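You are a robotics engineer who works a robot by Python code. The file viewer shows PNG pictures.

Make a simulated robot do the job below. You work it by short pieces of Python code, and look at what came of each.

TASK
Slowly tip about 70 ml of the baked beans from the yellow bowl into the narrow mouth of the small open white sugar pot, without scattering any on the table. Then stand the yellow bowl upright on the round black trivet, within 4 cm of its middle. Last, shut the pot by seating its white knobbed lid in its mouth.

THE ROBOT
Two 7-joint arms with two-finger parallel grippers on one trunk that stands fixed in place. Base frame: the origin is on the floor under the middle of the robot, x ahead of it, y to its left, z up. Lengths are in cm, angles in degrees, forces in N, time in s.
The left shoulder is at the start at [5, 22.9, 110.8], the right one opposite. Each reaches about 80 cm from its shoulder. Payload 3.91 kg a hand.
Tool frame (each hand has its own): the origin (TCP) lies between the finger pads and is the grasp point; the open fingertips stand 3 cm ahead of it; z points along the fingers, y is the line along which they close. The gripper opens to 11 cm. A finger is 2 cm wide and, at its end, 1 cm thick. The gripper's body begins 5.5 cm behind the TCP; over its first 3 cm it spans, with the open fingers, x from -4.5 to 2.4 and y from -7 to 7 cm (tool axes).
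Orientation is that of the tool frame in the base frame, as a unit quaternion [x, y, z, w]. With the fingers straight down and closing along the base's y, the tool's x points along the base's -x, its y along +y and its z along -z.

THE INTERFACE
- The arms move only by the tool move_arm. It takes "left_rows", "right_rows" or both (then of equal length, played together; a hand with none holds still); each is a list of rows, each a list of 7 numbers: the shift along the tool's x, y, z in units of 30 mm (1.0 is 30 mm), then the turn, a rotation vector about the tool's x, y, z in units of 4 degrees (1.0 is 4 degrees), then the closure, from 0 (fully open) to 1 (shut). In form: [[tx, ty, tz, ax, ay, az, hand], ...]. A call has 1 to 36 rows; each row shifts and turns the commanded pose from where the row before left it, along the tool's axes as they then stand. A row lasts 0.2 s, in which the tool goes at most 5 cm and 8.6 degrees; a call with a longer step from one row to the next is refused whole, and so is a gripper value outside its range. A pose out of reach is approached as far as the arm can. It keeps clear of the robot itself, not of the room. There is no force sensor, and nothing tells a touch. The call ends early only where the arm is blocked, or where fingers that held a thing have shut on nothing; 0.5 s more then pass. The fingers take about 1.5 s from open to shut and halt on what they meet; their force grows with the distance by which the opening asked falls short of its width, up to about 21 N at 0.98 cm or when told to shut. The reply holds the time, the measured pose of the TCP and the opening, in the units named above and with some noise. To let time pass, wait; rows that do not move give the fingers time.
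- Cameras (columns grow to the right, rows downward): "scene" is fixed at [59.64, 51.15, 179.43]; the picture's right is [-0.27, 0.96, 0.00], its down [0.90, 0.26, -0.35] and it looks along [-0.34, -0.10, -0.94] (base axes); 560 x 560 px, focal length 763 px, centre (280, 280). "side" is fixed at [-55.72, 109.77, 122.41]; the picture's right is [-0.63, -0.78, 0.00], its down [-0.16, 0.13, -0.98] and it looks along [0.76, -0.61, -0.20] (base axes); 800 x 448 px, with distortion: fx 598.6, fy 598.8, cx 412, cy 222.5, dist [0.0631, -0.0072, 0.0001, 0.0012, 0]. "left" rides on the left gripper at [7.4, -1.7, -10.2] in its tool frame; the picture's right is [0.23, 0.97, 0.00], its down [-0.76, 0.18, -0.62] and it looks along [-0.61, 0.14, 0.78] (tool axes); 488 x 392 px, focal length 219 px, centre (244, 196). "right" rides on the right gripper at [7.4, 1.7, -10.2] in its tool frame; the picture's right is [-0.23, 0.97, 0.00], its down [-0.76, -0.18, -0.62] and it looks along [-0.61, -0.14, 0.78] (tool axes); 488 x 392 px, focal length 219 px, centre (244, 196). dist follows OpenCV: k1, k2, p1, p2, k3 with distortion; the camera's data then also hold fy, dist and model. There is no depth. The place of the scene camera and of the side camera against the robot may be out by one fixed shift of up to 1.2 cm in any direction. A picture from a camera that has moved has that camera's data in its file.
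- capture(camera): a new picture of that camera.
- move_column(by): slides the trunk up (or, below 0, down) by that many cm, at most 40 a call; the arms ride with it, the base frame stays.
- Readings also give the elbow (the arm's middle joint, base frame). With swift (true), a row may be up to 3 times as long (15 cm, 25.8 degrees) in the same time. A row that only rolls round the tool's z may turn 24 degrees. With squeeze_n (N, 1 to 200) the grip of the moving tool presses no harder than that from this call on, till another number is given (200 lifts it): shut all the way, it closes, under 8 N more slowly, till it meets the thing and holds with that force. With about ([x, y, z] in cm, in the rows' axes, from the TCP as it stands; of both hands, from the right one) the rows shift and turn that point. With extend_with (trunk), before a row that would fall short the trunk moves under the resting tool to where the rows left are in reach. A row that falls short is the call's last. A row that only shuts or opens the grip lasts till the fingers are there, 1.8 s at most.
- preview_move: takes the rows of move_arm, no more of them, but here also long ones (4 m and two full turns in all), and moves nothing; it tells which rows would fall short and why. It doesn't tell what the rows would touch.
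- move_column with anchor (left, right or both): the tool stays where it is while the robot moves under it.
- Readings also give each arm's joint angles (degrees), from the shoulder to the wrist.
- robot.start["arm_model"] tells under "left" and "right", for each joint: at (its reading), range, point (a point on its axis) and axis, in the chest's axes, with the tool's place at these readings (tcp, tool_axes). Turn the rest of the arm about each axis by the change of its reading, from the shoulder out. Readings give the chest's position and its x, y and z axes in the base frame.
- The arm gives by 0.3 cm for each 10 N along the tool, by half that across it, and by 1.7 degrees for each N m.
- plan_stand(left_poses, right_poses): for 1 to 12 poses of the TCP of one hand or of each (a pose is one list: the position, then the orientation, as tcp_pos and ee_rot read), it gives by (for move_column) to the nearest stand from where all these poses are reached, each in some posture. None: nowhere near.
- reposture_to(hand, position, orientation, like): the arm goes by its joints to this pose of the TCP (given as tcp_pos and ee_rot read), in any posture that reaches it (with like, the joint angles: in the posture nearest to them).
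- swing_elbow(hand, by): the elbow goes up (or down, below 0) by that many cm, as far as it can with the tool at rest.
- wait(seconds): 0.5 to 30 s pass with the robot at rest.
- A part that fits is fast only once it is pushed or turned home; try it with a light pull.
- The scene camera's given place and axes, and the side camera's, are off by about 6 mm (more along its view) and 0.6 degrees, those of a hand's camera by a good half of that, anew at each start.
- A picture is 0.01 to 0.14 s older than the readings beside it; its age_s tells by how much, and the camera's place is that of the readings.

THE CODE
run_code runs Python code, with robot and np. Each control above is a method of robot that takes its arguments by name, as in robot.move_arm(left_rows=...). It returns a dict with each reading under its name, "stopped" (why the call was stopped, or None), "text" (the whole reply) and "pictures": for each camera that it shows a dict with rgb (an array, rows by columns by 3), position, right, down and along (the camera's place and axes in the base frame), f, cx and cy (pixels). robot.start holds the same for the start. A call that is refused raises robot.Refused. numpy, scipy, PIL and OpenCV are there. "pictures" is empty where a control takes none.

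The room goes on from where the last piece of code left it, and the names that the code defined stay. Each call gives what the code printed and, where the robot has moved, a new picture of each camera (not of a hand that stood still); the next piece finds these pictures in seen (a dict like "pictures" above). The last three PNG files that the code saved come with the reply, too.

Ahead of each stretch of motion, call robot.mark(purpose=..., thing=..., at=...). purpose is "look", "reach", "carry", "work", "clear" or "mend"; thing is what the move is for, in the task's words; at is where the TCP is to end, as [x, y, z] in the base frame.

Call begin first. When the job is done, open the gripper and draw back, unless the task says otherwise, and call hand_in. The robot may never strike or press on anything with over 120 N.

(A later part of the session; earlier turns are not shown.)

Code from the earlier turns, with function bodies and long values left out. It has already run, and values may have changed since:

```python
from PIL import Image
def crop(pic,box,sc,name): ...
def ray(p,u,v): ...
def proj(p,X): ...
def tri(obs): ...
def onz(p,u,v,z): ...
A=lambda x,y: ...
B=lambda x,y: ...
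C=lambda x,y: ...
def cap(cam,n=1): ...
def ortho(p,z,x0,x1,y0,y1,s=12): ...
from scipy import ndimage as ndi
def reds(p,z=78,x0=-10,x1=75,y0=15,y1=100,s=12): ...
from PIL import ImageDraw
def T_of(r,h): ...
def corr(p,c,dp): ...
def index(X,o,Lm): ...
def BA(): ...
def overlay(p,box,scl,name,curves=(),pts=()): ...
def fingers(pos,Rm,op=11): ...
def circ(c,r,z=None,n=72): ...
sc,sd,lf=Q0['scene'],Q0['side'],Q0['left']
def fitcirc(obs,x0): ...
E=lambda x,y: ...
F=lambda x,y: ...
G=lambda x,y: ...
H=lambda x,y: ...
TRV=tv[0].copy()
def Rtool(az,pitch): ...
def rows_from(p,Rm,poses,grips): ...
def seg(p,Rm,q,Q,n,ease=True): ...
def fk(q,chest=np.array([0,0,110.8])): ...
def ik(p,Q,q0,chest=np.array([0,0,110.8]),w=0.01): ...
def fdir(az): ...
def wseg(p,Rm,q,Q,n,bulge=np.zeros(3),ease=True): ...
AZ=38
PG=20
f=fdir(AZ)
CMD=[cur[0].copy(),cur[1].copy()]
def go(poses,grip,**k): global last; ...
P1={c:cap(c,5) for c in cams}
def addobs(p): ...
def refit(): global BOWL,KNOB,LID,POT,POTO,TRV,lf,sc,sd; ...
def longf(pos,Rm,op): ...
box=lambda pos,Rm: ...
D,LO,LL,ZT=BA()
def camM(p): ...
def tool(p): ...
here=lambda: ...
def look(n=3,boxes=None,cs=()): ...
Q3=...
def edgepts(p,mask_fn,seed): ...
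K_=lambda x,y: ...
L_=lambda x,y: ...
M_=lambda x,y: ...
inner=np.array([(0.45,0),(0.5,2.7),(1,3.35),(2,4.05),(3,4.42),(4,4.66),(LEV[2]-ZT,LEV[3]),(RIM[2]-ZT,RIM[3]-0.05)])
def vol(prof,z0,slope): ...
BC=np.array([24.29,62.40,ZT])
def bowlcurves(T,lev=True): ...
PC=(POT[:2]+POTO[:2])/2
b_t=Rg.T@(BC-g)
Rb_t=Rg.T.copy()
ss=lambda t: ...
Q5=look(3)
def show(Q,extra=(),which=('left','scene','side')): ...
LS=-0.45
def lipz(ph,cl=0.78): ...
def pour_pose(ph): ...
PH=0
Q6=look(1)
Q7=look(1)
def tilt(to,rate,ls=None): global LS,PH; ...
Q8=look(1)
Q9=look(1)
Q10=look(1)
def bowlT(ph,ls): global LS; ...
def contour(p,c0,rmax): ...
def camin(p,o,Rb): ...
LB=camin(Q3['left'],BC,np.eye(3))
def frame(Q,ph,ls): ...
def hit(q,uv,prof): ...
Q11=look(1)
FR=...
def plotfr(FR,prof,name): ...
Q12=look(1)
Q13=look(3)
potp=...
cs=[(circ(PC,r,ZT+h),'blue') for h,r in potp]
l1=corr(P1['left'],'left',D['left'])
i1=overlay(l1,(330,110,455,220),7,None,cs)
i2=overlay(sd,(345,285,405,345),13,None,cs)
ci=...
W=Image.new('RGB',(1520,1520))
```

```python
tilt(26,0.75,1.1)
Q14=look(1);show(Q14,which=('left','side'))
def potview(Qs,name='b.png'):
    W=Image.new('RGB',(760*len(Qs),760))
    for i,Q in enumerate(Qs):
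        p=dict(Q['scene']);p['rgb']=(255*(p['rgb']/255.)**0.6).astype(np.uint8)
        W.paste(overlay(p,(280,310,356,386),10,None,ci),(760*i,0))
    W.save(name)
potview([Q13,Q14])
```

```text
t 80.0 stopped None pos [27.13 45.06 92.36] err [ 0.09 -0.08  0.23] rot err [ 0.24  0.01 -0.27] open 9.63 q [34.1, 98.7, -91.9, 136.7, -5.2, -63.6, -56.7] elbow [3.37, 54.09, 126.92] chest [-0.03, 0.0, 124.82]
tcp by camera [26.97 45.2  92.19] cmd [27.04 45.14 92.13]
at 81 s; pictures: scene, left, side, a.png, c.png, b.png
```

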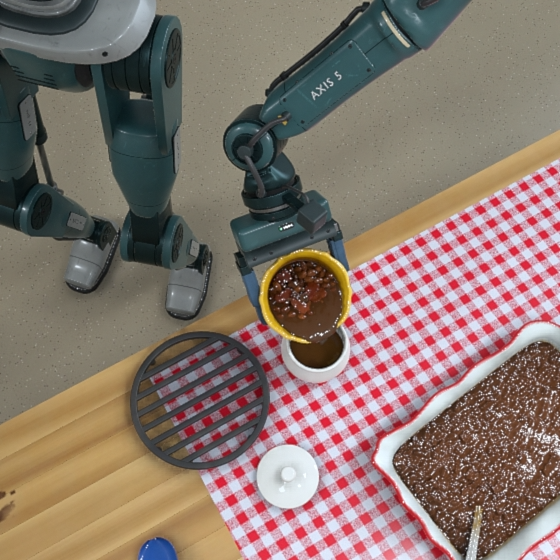

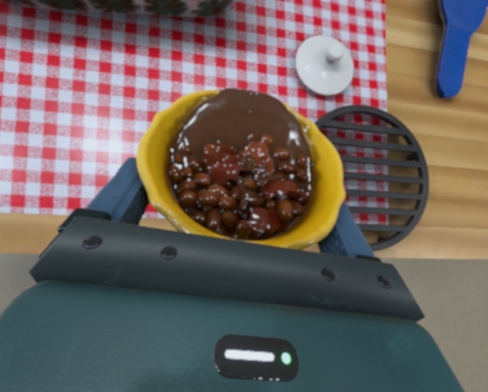

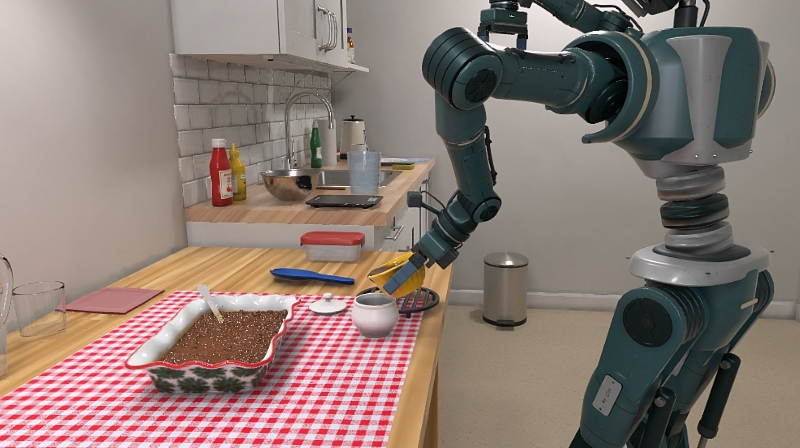

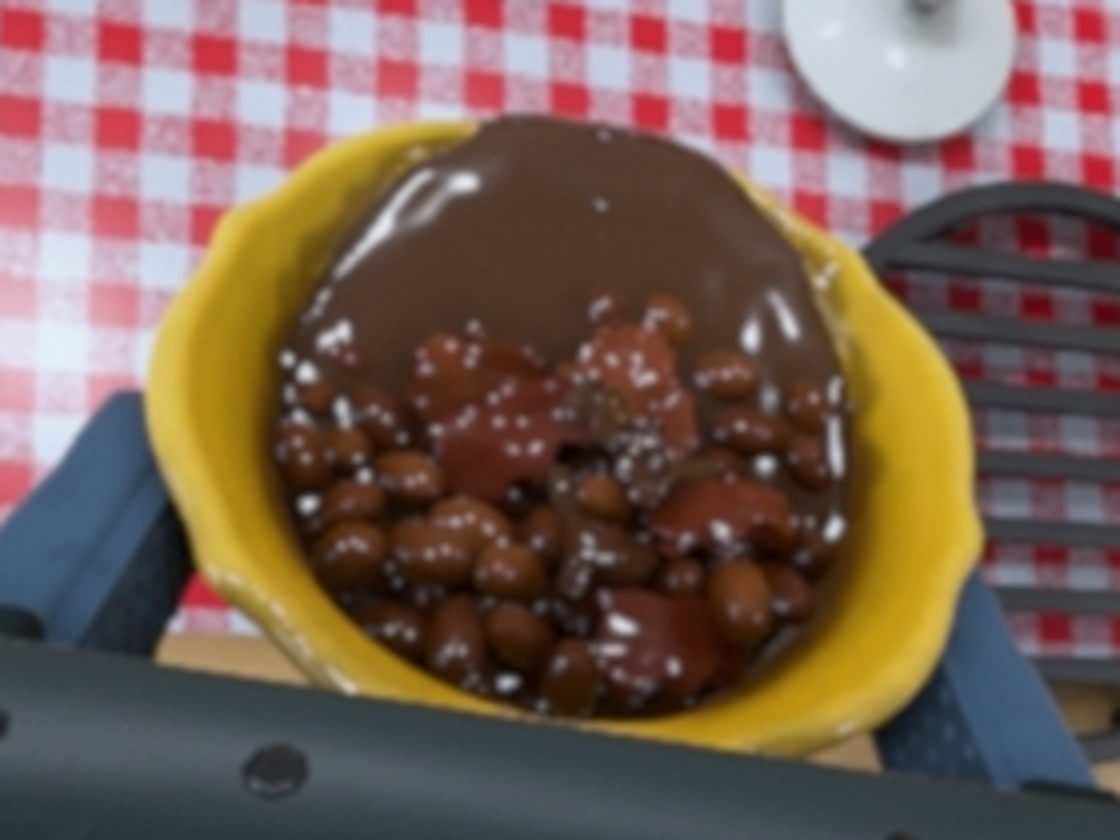

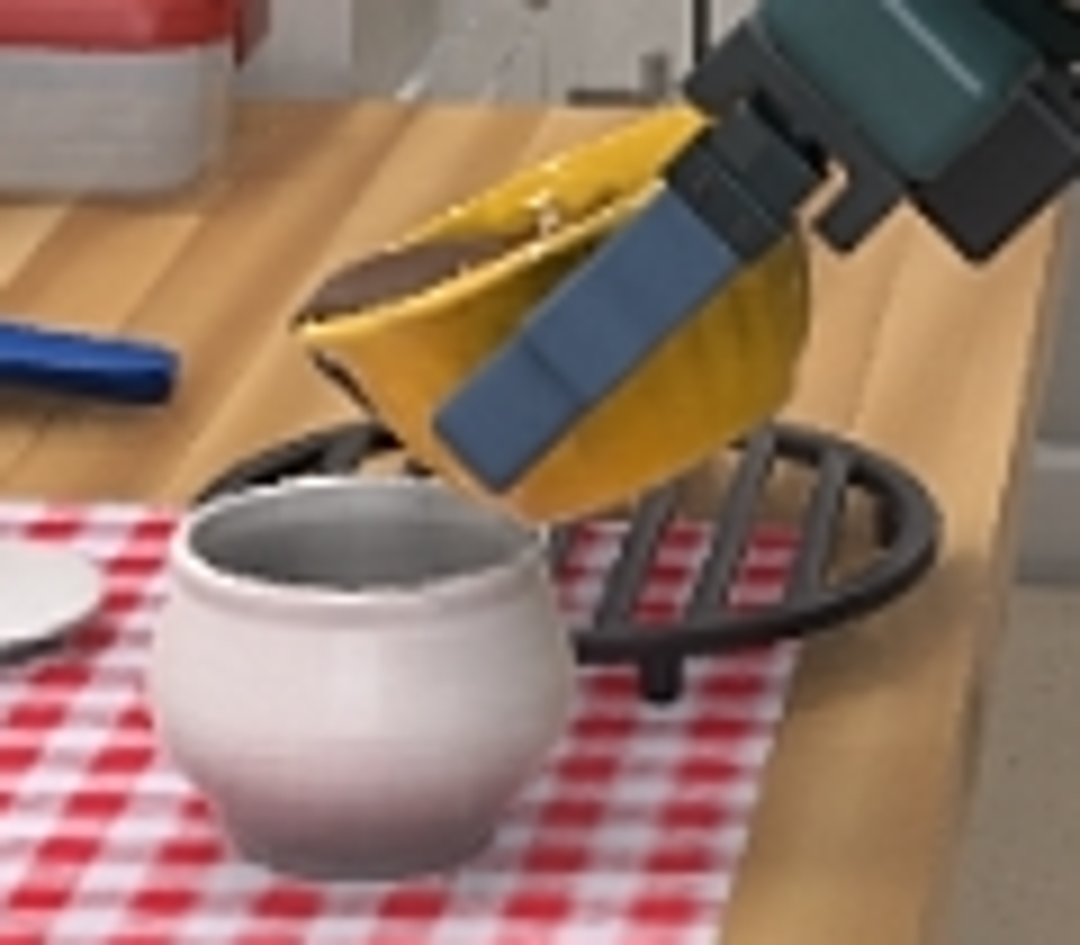

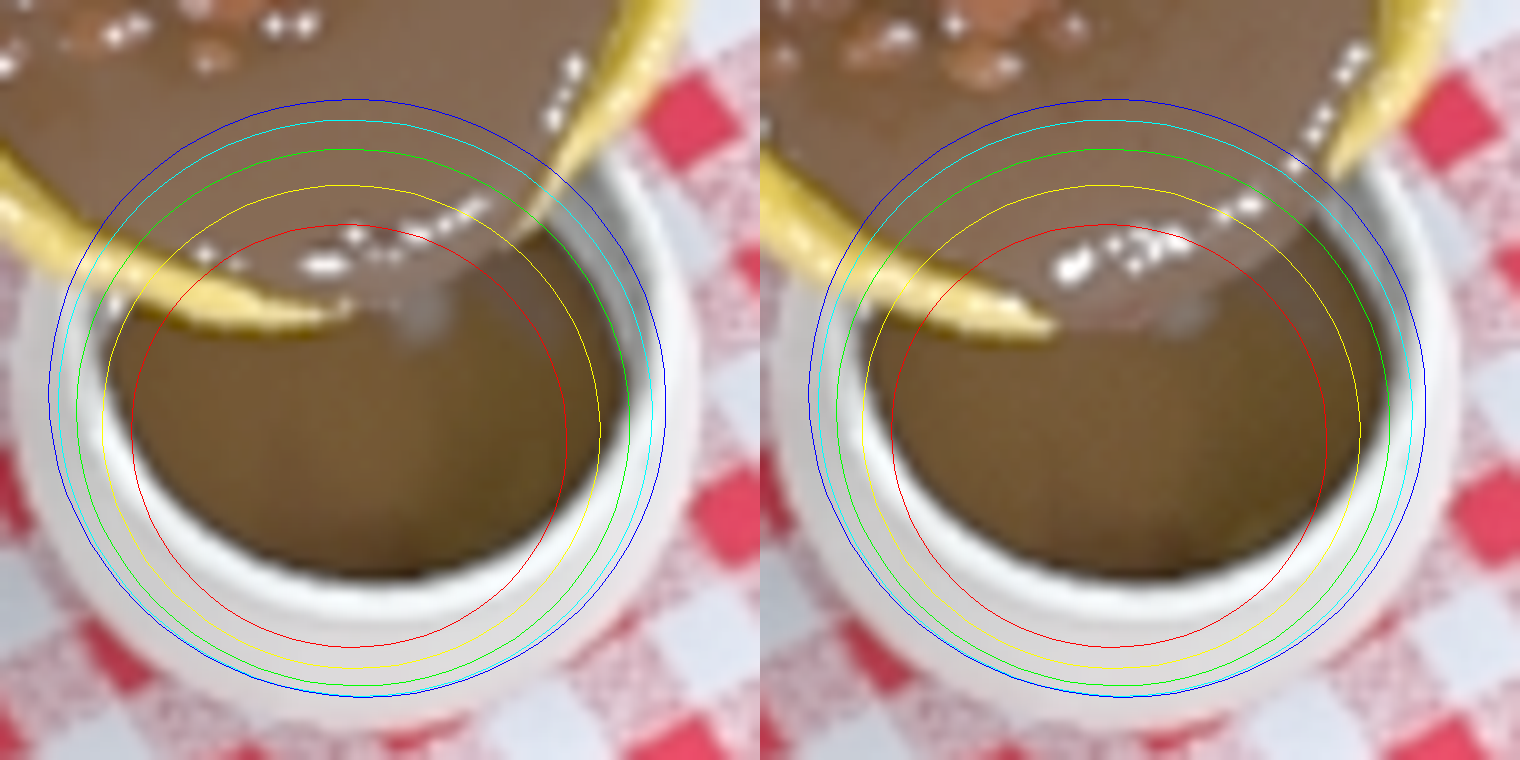

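```python
Q15=look(3)
def potlevel(Q,angs,th=0.45):
    p=Q['scene'];im=p['rgb'].astype(float)[...,2];out=[]
    hs=np.arange(0.6,3.6,0.01);r=np.interp(hs,*potp.T)-th
    for a in np.radians(angs):
        uv=proj(p,np.c_[PC[0]+r*np.cos(a),PC[1]+r*np.sin(a),ZT+hs]);s=ndi.map_coordinates(im,[uv[:,1]-.5,uv[:,0]-.5],order=3)
        d=np.gradient(ndi.gaussian_filter1d(s,5))/np.linalg.norm(np.gradient(uv,axis=0),axis=1)
        k=np.nonzero(s>62)[0]
        out.append(hs[k[0]] if len(k) else np.nan)
    return np.array(out)
def potvol(h,th=0.45,fl=0.45):
    hs=np.linspace(fl,h,200);return np.trapezoid(np.pi*(np.interp(hs,*potp.T)-th)**2,hs)
for nm,Q in [('17b',Q11),('22a',Q12),('22b',Q13),('26a',Q14),('26b',Q15)]:
    s=''
    for th in (0.35,0.45,0.55):
        h=potlevel(Q,[130,133,136,139,142],th);s+=f' th{th}: {np.nanmedian(h):.2f} {potvol(np.nanmedian(h),th):.0f}ml'
    print(nm,potlevel(Q,[130,133,136,139,142]),s)
potview([Q14,Q15]);show(Q15,which=('left','side'))
```

```text
tcp by camera [26.97 45.2  92.2 ] cmd [27.04 45.14 92.13]
17b [1.38 1.38 1.41 1.48 1.5 ]  th0.35: 1.30 23ml th0.45: 1.41 25ml th0.55: 1.52 26ml
22a [1.88 1.89 1.88 1.91 1.91]  th0.35: 1.78 40ml th0.45: 1.89 42ml th0.55: 2.00 44ml
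22b [2.08 2.09 2.09 2.06 2.08]  th0.35: 1.96 48ml th0.45: 2.08 50ml th0.55: 2.22 53ml
26a [2.26 2.27 2.26 2.28 2.28]  th0.35: 2.13 55ml th0.45: 2.27 58ml th0.55: 2.40 60ml
26b [2.44 2.4  2.4  2.42 2.41]  th0.35: 2.28 62ml th0.45: 2.41 65ml th0.55: 2.56 68ml
at 86 s; pictures: b.png, a.png, c.png
```

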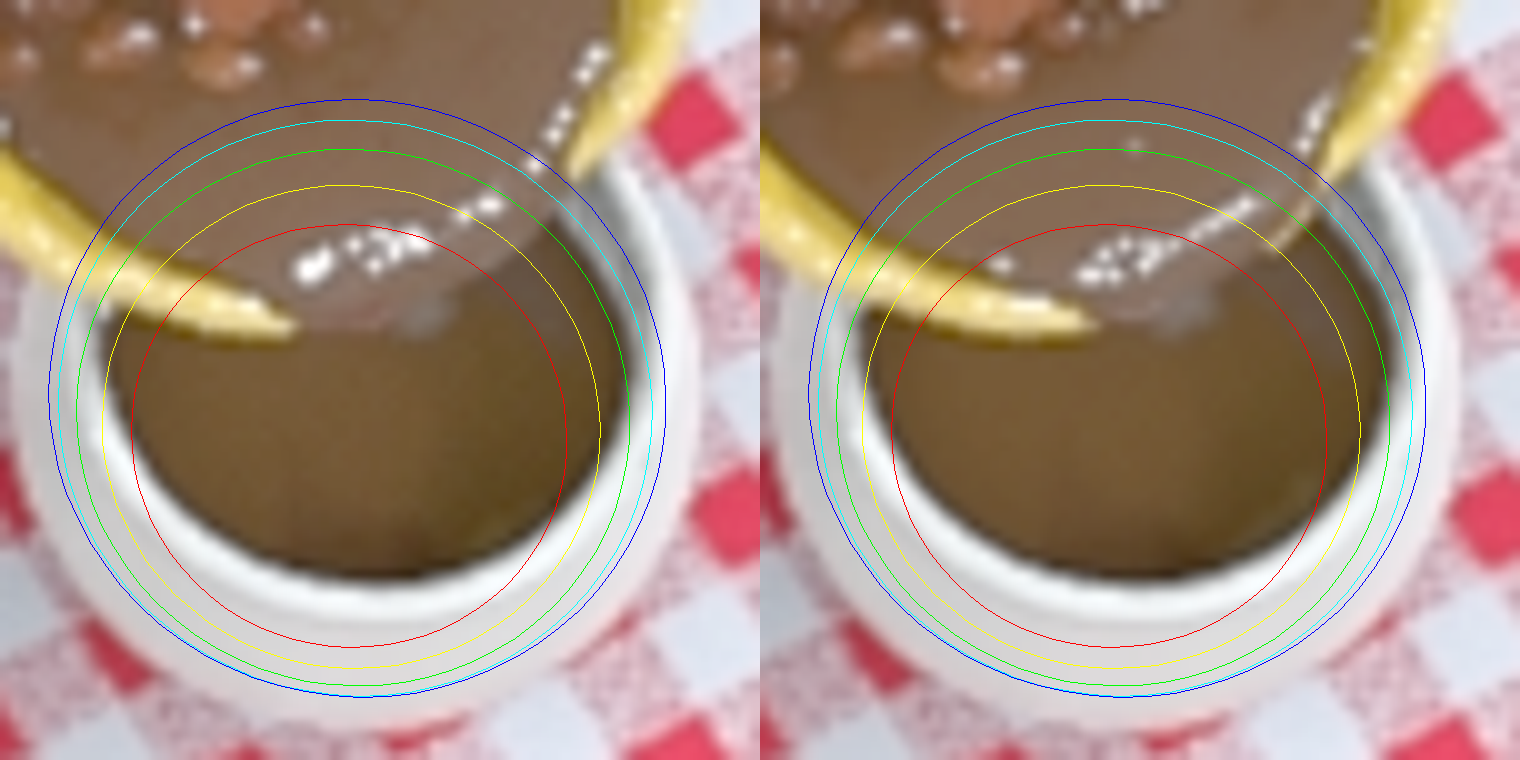

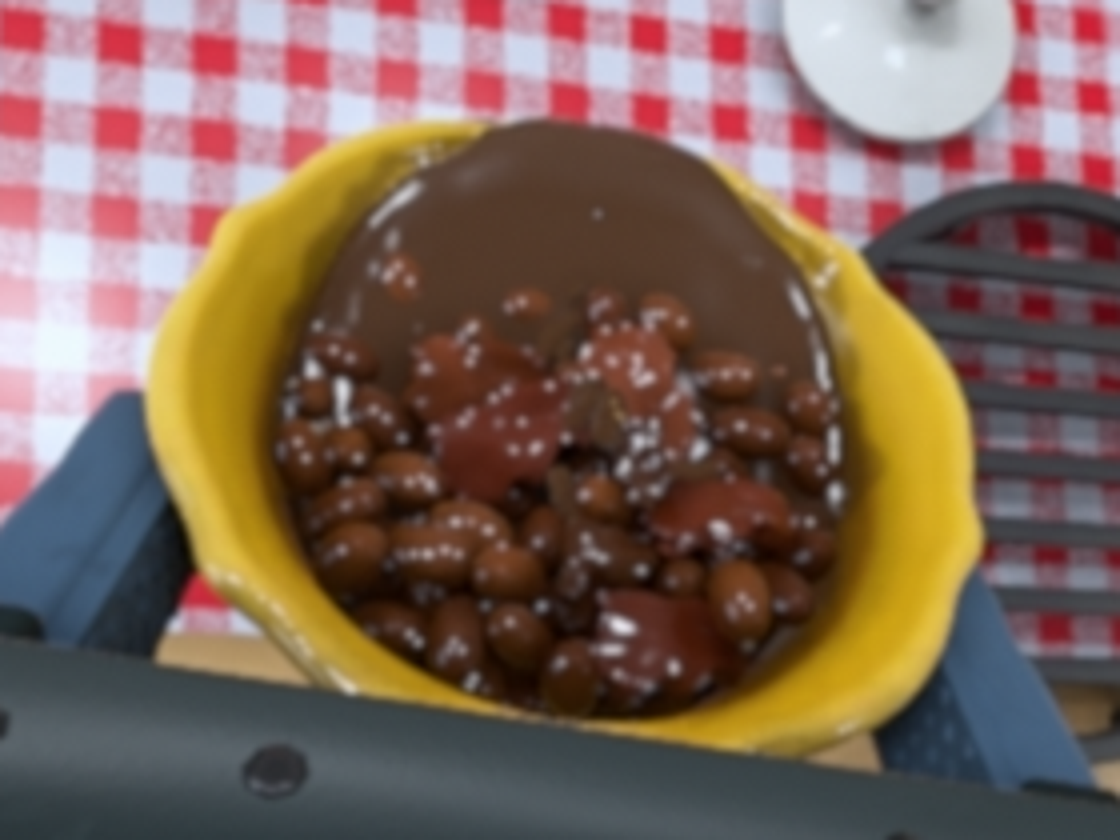

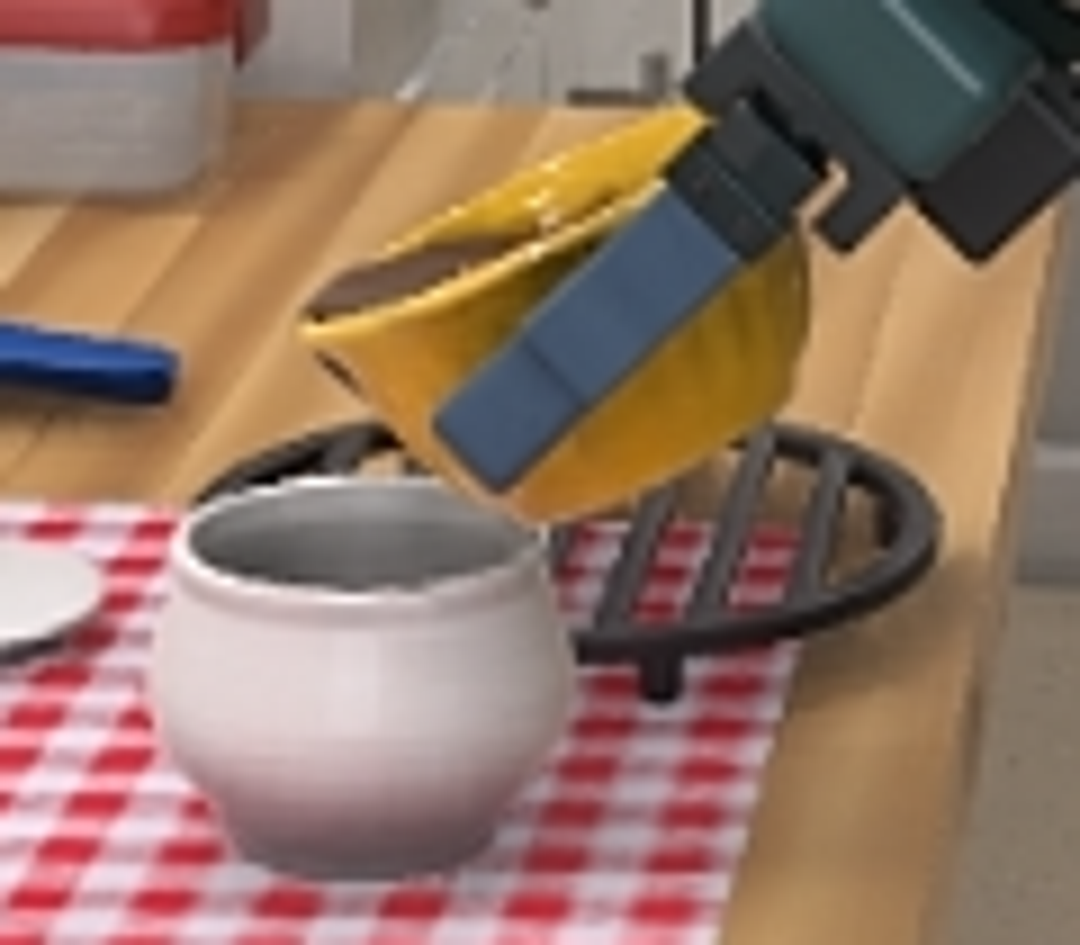

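```python
tilt(27.1,0.75,1.2)
robot.wait(seconds=3)
Q16=look(3)
def potlevel(Q,angs,th=0.45,thr=54):
    p=Q['scene'];im=p['rgb'].astype(float)[...,2];out=[]
    hs=np.arange(0.6,3.6,0.01);r=np.interp(hs,*potp.T)-th
    for a in np.radians(angs):
        uv=proj(p,np.c_[PC[0]+r*np.cos(a),PC[1]+r*np.sin(a),ZT+hs]);s=ndi.map_coordinates(im,[uv[:,1]-.5,uv[:,0]-.5],order=3)
        k=np.nonzero((s>thr)&(hs>1.0))[0];out.append(hs[k[0]] if len(k) else np.nan)
    return np.array(out),s
for nm,Q in [('17b',Q11),('22b',Q13),('26b',Q15),('27',Q16)]:
    s=''
    for th in (0.35,0.45,0.55):
        h,pr_=potlevel(Q,[130,133,139,142,136],th);s+=f' th{th}: {np.nanmedian(h):.2f} {potvol(np.nanmedian(h),th):.0f}ml'
    print(nm,s,pr_[::20].round(0))
potview([Q15,Q16]);show(Q16,which=('left','side'))
```

```text
t 91.9 stopped None pos [27.26 45.32 92.28] err [0.13 0.1  0.11] rot err [ 0.03  0.36 -0.06] open 9.63 q [34.5, 99.3, -91.1, 136.5, -2.6, -61.9, -58.2] elbow [3.29, 53.64, 127.41] chest [-0.02, 0.0, 124.82]
tcp by camera [26.91 45.26 92.35] cmd [27.13 45.22 92.17]
17b  th0.35: 1.28 22ml th0.45: 1.39 24ml th0.55: 1.50 26ml [ 33.  31.  32.  31.  36.  92. 119. 110. 110. 105. 100.  92.  89.  88.
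  88.]
22b  th0.35: 1.94 47ml th0.45: 2.06 49ml th0.55: 2.20 52ml [ 13.  16.  21.  26.  24.  17.  15.  17.  56. 102. 102.  95.  92.  92.
  90.]
26b  th0.35: 2.26 61ml th0.45: 2.39 64ml th0.55: 2.53 66ml [ 16.  16.  19.  27.  29.  27.  22.  16.  14.  28.  73. 104. 103.  96.
  90.]
27  th0.35: 2.37 67ml th0.45: 2.51 69ml th0.55: 2.70 74ml [ 15.  17.  20.  25.  28.  27.  23.  16.  13.  13.  39.  83. 106. 101.
  93.]
at 97 s; pictures: scene, side, b.png, a.png, c.png
```

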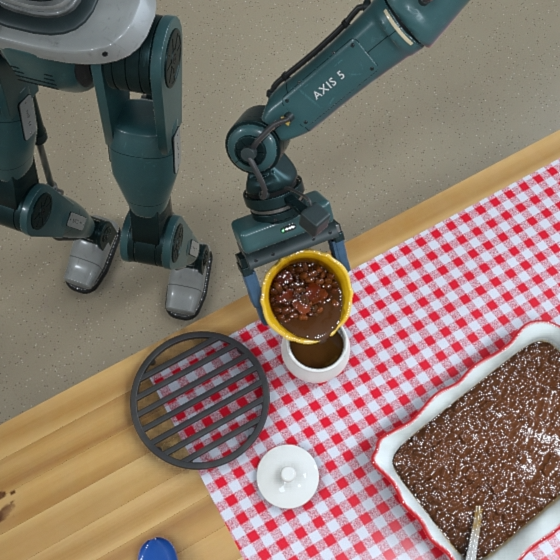

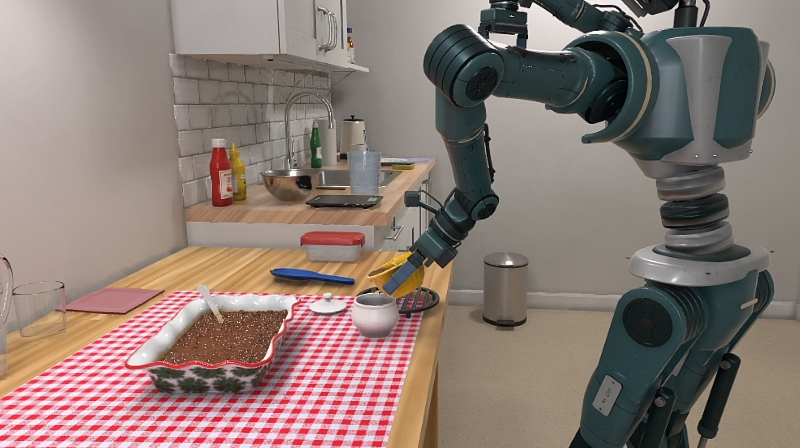

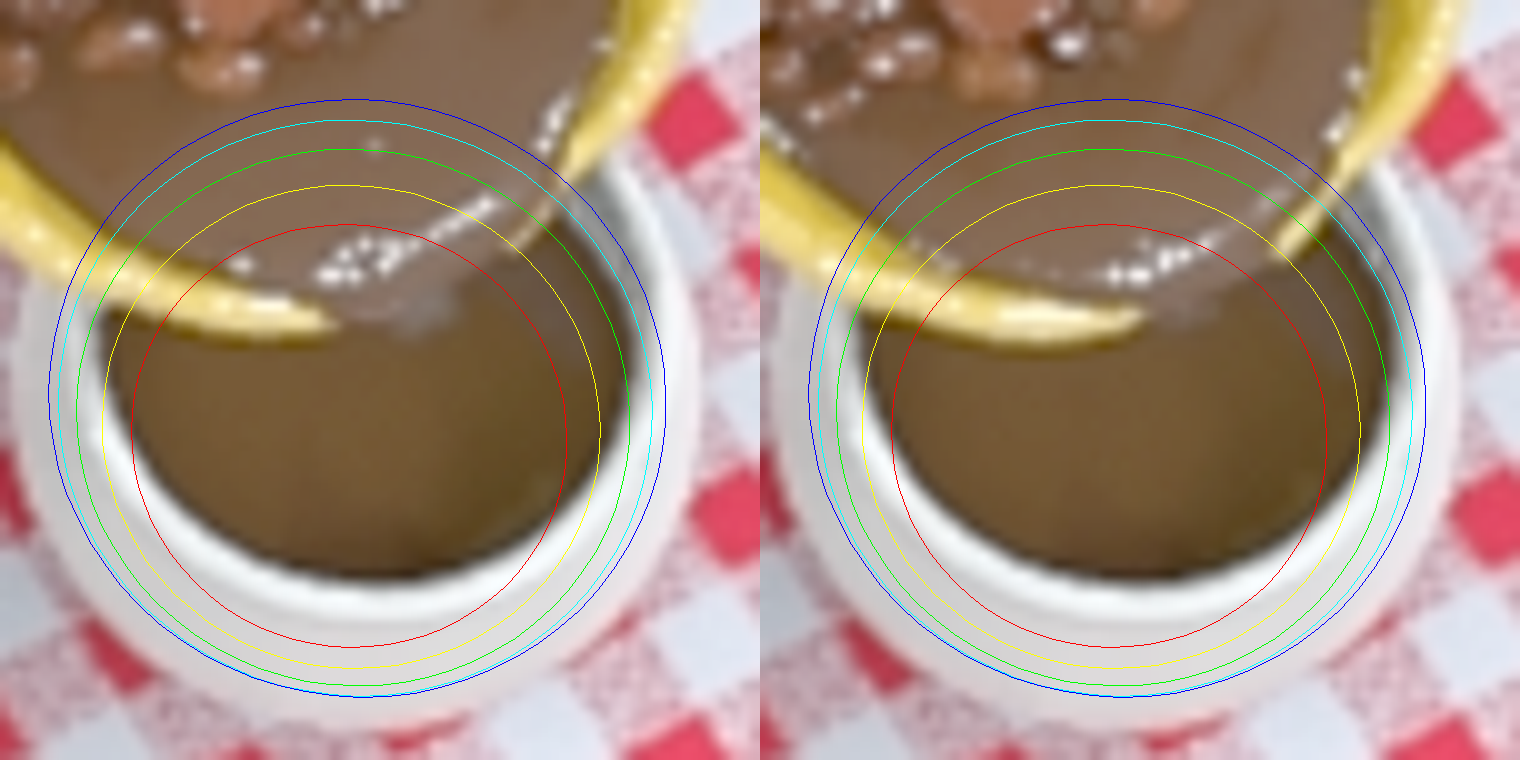

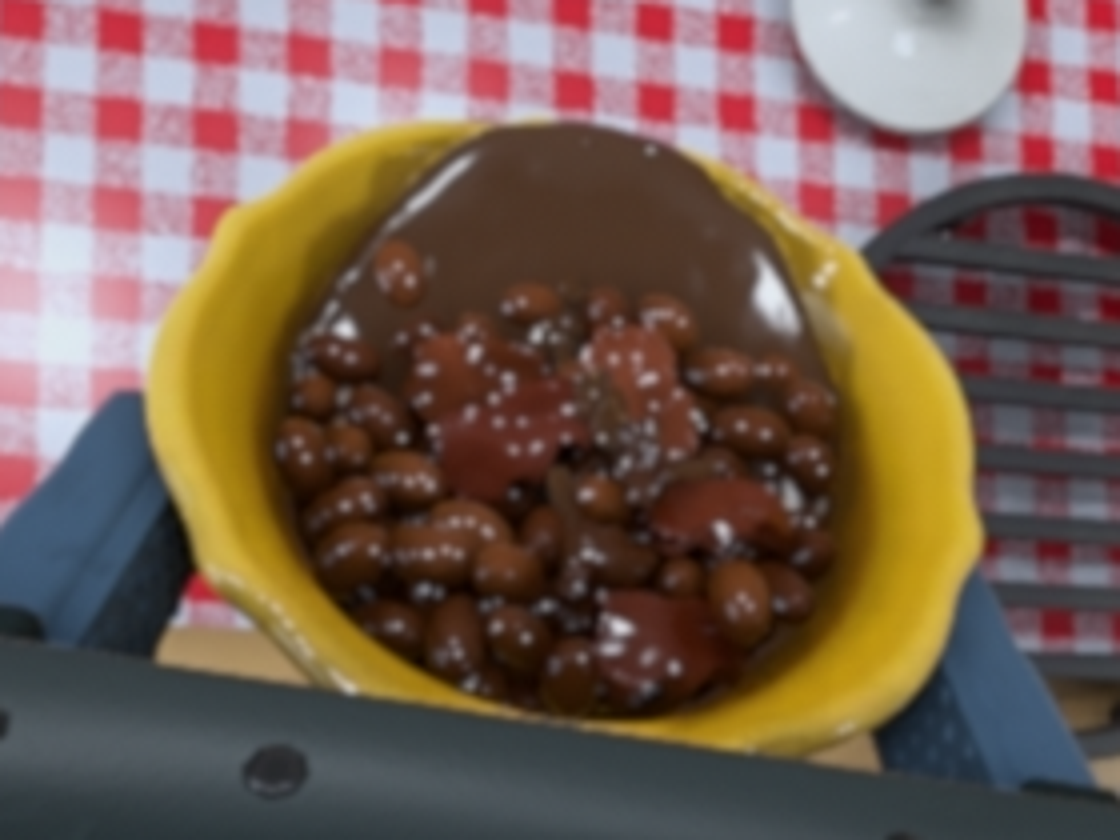

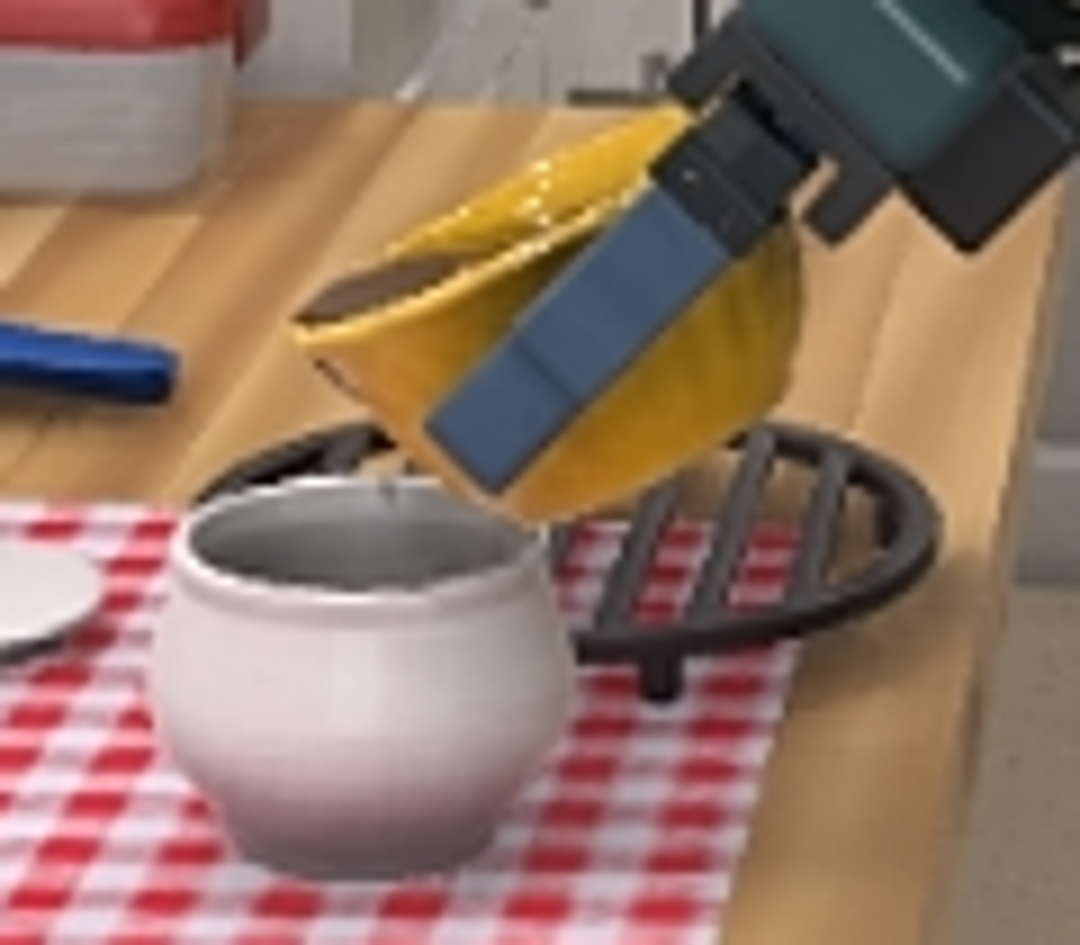

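```python
robot.mark(purpose='work',thing='yellow bowl, righted over the sugar pot',at=[float(v) for v in pour_pose(0)[0]])
n=20;ps=[]
for t in np.linspace(0,1,n+1)[1:]:
    p,M=pour_pose(PH*(1-ss(t)));ps.append((p+[0,0,0.3*ss(t)],M))
go(ps,1);PH=0
Q17=look(2);show(Q17)
```

```text
t 101.5 stopped None pos [27.49 45.49 91.12] err [0.12 0.09 0.11] rot err [-0.2   0.23 -0.22] open 9.63 q [26.4, 84.3, -99.5, 127.5, -36.7, -90.1, -41.6] elbow [7.01, 53.44, 120.16] chest [-0.02, -0.01, 124.82]
tcp by camera [27.43 45.4  91.3 ] cmd [27.37 45.4  91.01]
at 102 s; pictures: scene, left, side, a.png, b.png, c.png
```

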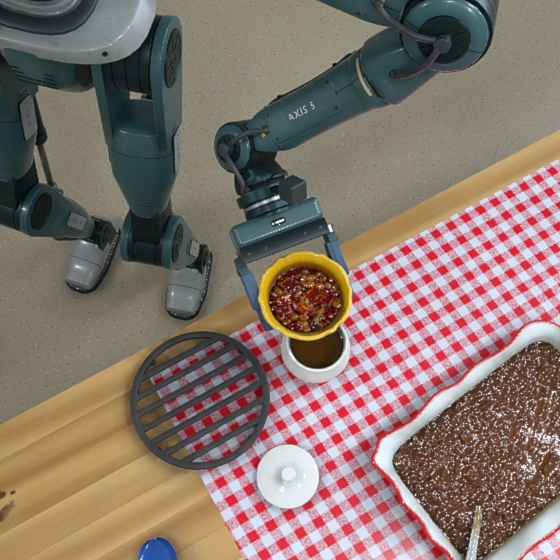

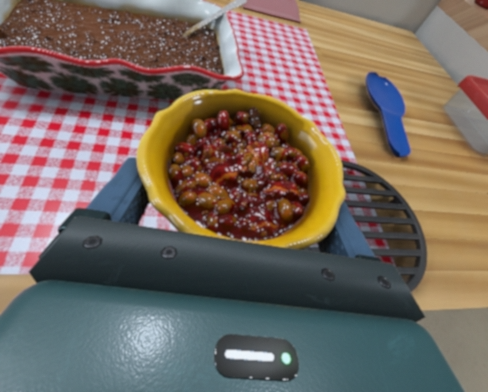

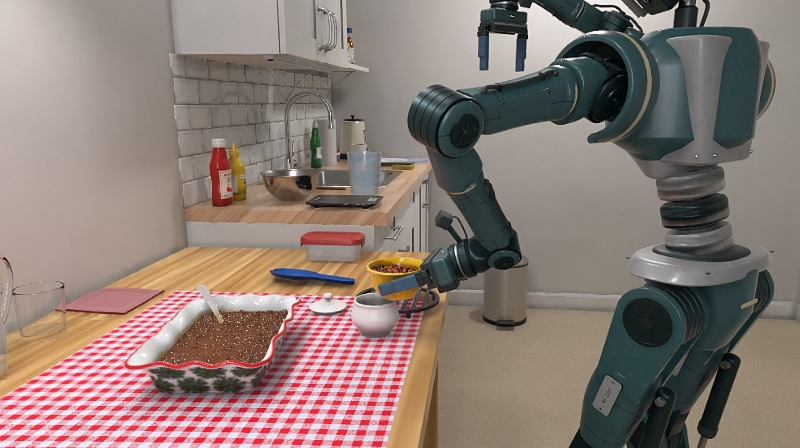

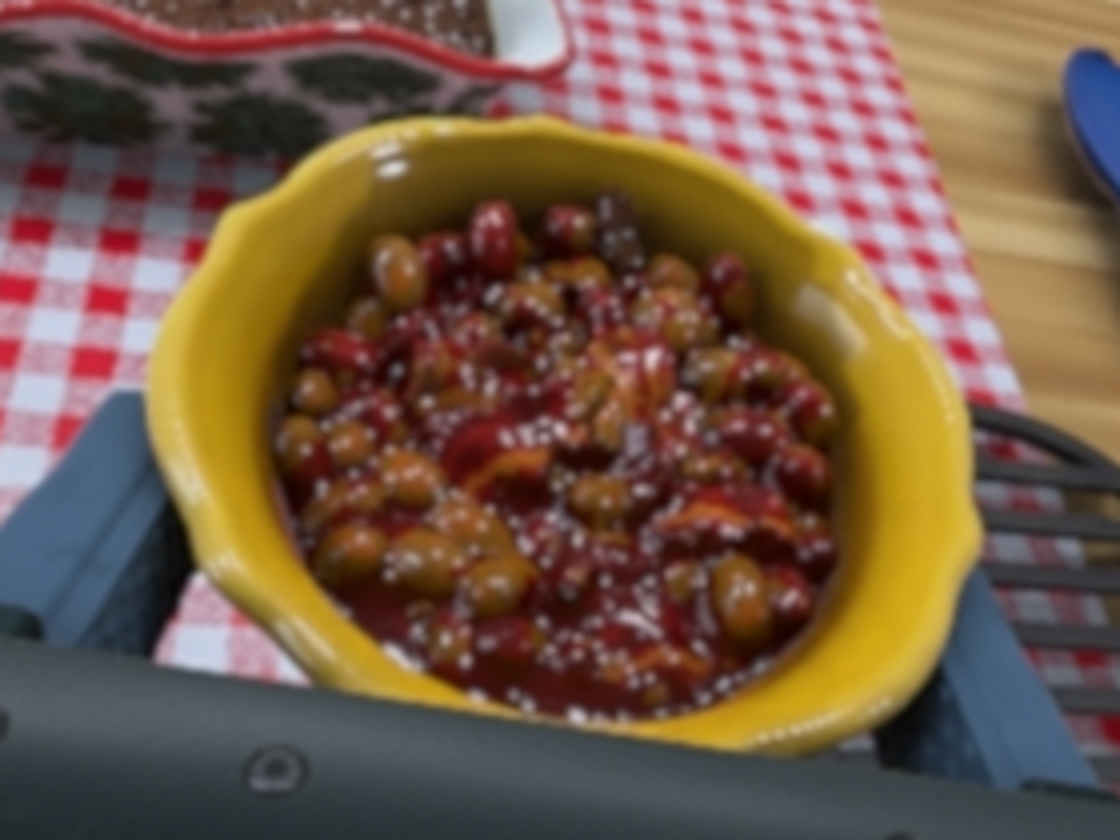

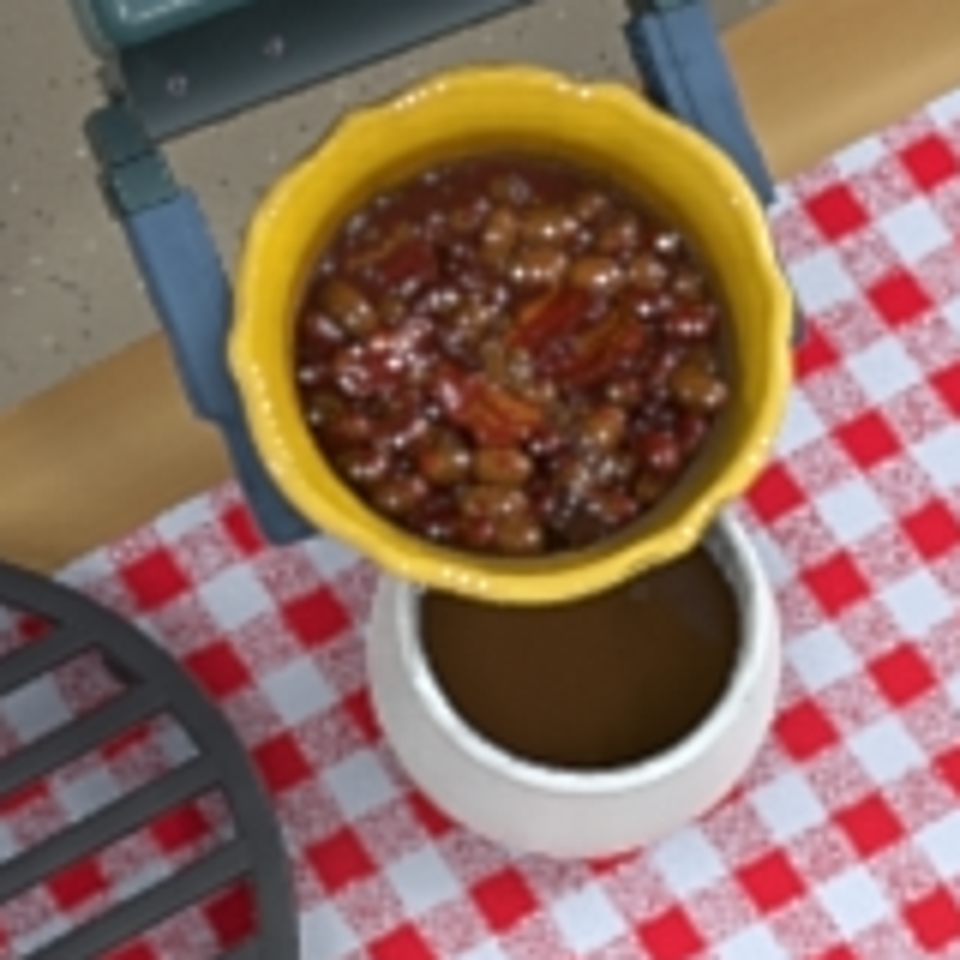

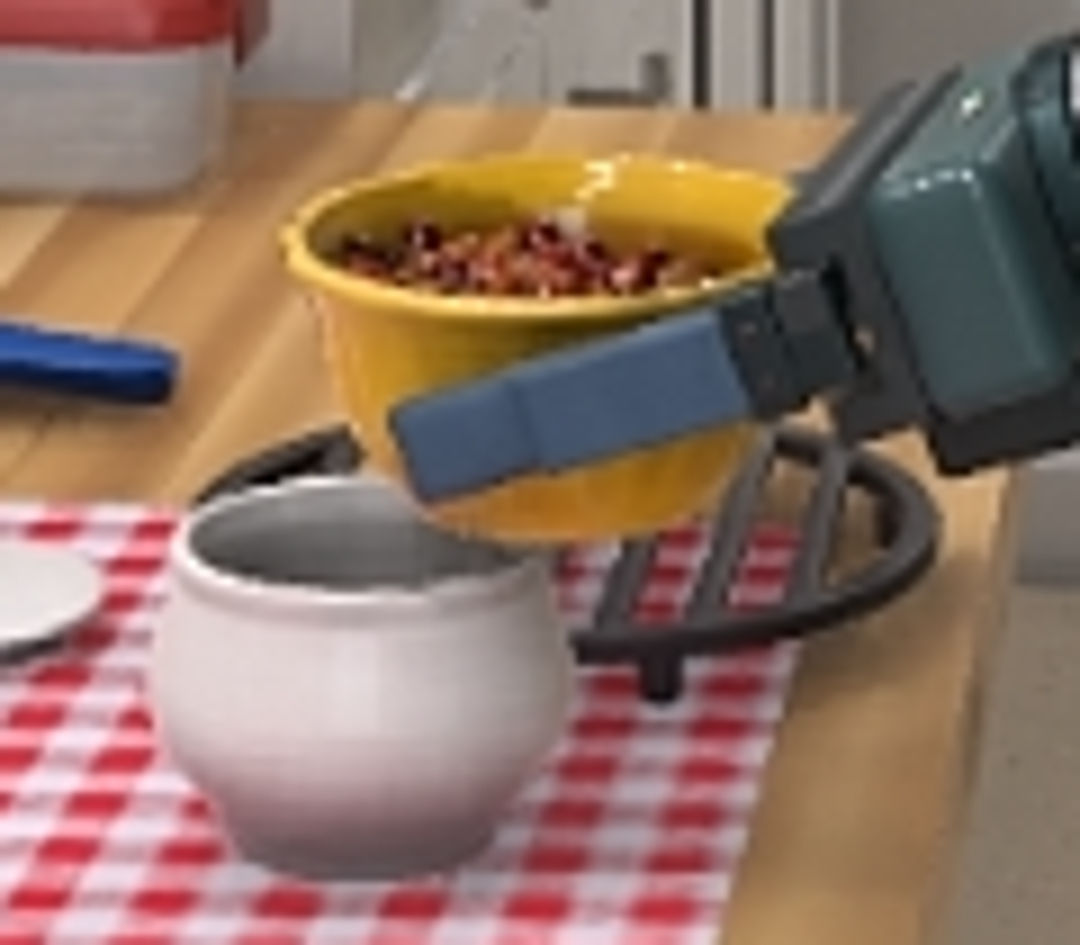

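```python
def dark(p,z):
    o=ortho(p,z,TRV[0]-10,TRV[0]+10,TRV[1]-10,TRV[1]+10,10).astype(float)
    return ((o.max(2)-o.min(2))<16)&(o.max(2)<100)
xx,yy=np.meshgrid(np.arange(-10,10,.1),np.arange(-10,10,.1),indexing='ij')
for nm,p,m in [('hand',Q16['left'],(yy<1)&(xx>-3)),('hand',Q13['left'],(yy<1)&(xx>-3)),('side',sd,(xx+yy<-1))]:
    zs=np.arange(81,82.4,0.05);scs=[np.corrcoef(dark(p,z)[:200,:200][m],dark(sc,z)[:200,:200][m])[0,1] for z in zs];print(nm,zs[np.argmax(scs)],max(scs))
W=Image.new('RGB',(1500,500))
for i,p in enumerate([sc,sd,Q16['left']]):
    im=Image.fromarray(ortho(p,81.65,TRV[0]-10,TRV[0]+10,TRV[1]-10,TRV[1]+10,25));dr=ImageDraw.Draw(im)
    for rr_ in (8.15,8.95): dr.ellipse([250-rr_*25,250-rr_*25,250+rr_*25,250+rr_*25],outline='lime')
    W.paste(im,(500*i,0))
W.save('a.png')
AZ2=22;R2=Rtool(AZ2,PG)
b0=CMD[0]+CMD[1]@b_t;b1=np.r_[TRV[:2],82.7]
n=26;path=[]
for t in np.linspace(0,1,n+1)[1:]:
    u=ss(t/0.72);M=Rtool(AZ+(AZ2-AZ)*u,PG);bb=np.r_[b0[:2]+(b1[:2]-b0[:2])*u,b0[2]+(b1[2]-b0[2])*ss((t-0.52)/0.48)];path.append((bb-M@b_t,M))
for p,M in path[11::2]: print(p+M@b_t,M.T@(np.r_[PC,86.5]-p))
pv=robot.preview_move(left_rows=rows_from(*CMD,path,1))['text'];print(pv);assert 'every row' in pv
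robot.mark(purpose='carry',thing='yellow bowl to the trivet',at=[float(v) for v in np.r_[TRV[:2],81.65]-R2@b_t])
go(path,1)
Q18=look(4)
potview([Q17,Q18]);overlay(Q18['side'],(340,250,470,345),8,'c.png',bowlcurves(CMD))
```

```text
hand 81.0 0.6147696255062332
hand 81.1 0.6958031432811537
side 81.29999999999998 0.7121750792313863
[37.83 39.01 87.6 ] [ -4.14 -11.42   1.81]
[39.64 37.64 87.58] [ -4.64 -13.37   0.38]
[41.   36.62 87.09] [ -4.6  -14.76  -0.94]
[41.71 36.08 86.16] [ -3.95 -15.47  -1.89]
[41.77 36.04 85.01] [ -2.89 -15.52  -2.34]
[41.77 36.04 83.89] [ -1.84 -15.52  -2.72]
[41.77 36.04 83.04] [ -1.04 -15.52  -3.01]
[41.77 36.04 82.7 ] [ -0.72 -15.52  -3.12]
every row is in reach
t 107.9 stopped None pos [40.7  35.83 86.14] err [0.12 0.22 0.03] rot err [0.28 0.24 0.48] open 9.67 q [35.5, 63.3, -95.5, 111.1, -34.7, -77.7, -55.6] elbow [14.15, 49.79, 111.93] chest [-0.01, -0.01, 124.81]
tcp by camera [40.67 35.71 86.21] cmd [40.58 35.61 86.11]
at 108 s; pictures: scene, left, side, a.png, b.png, c.png
```

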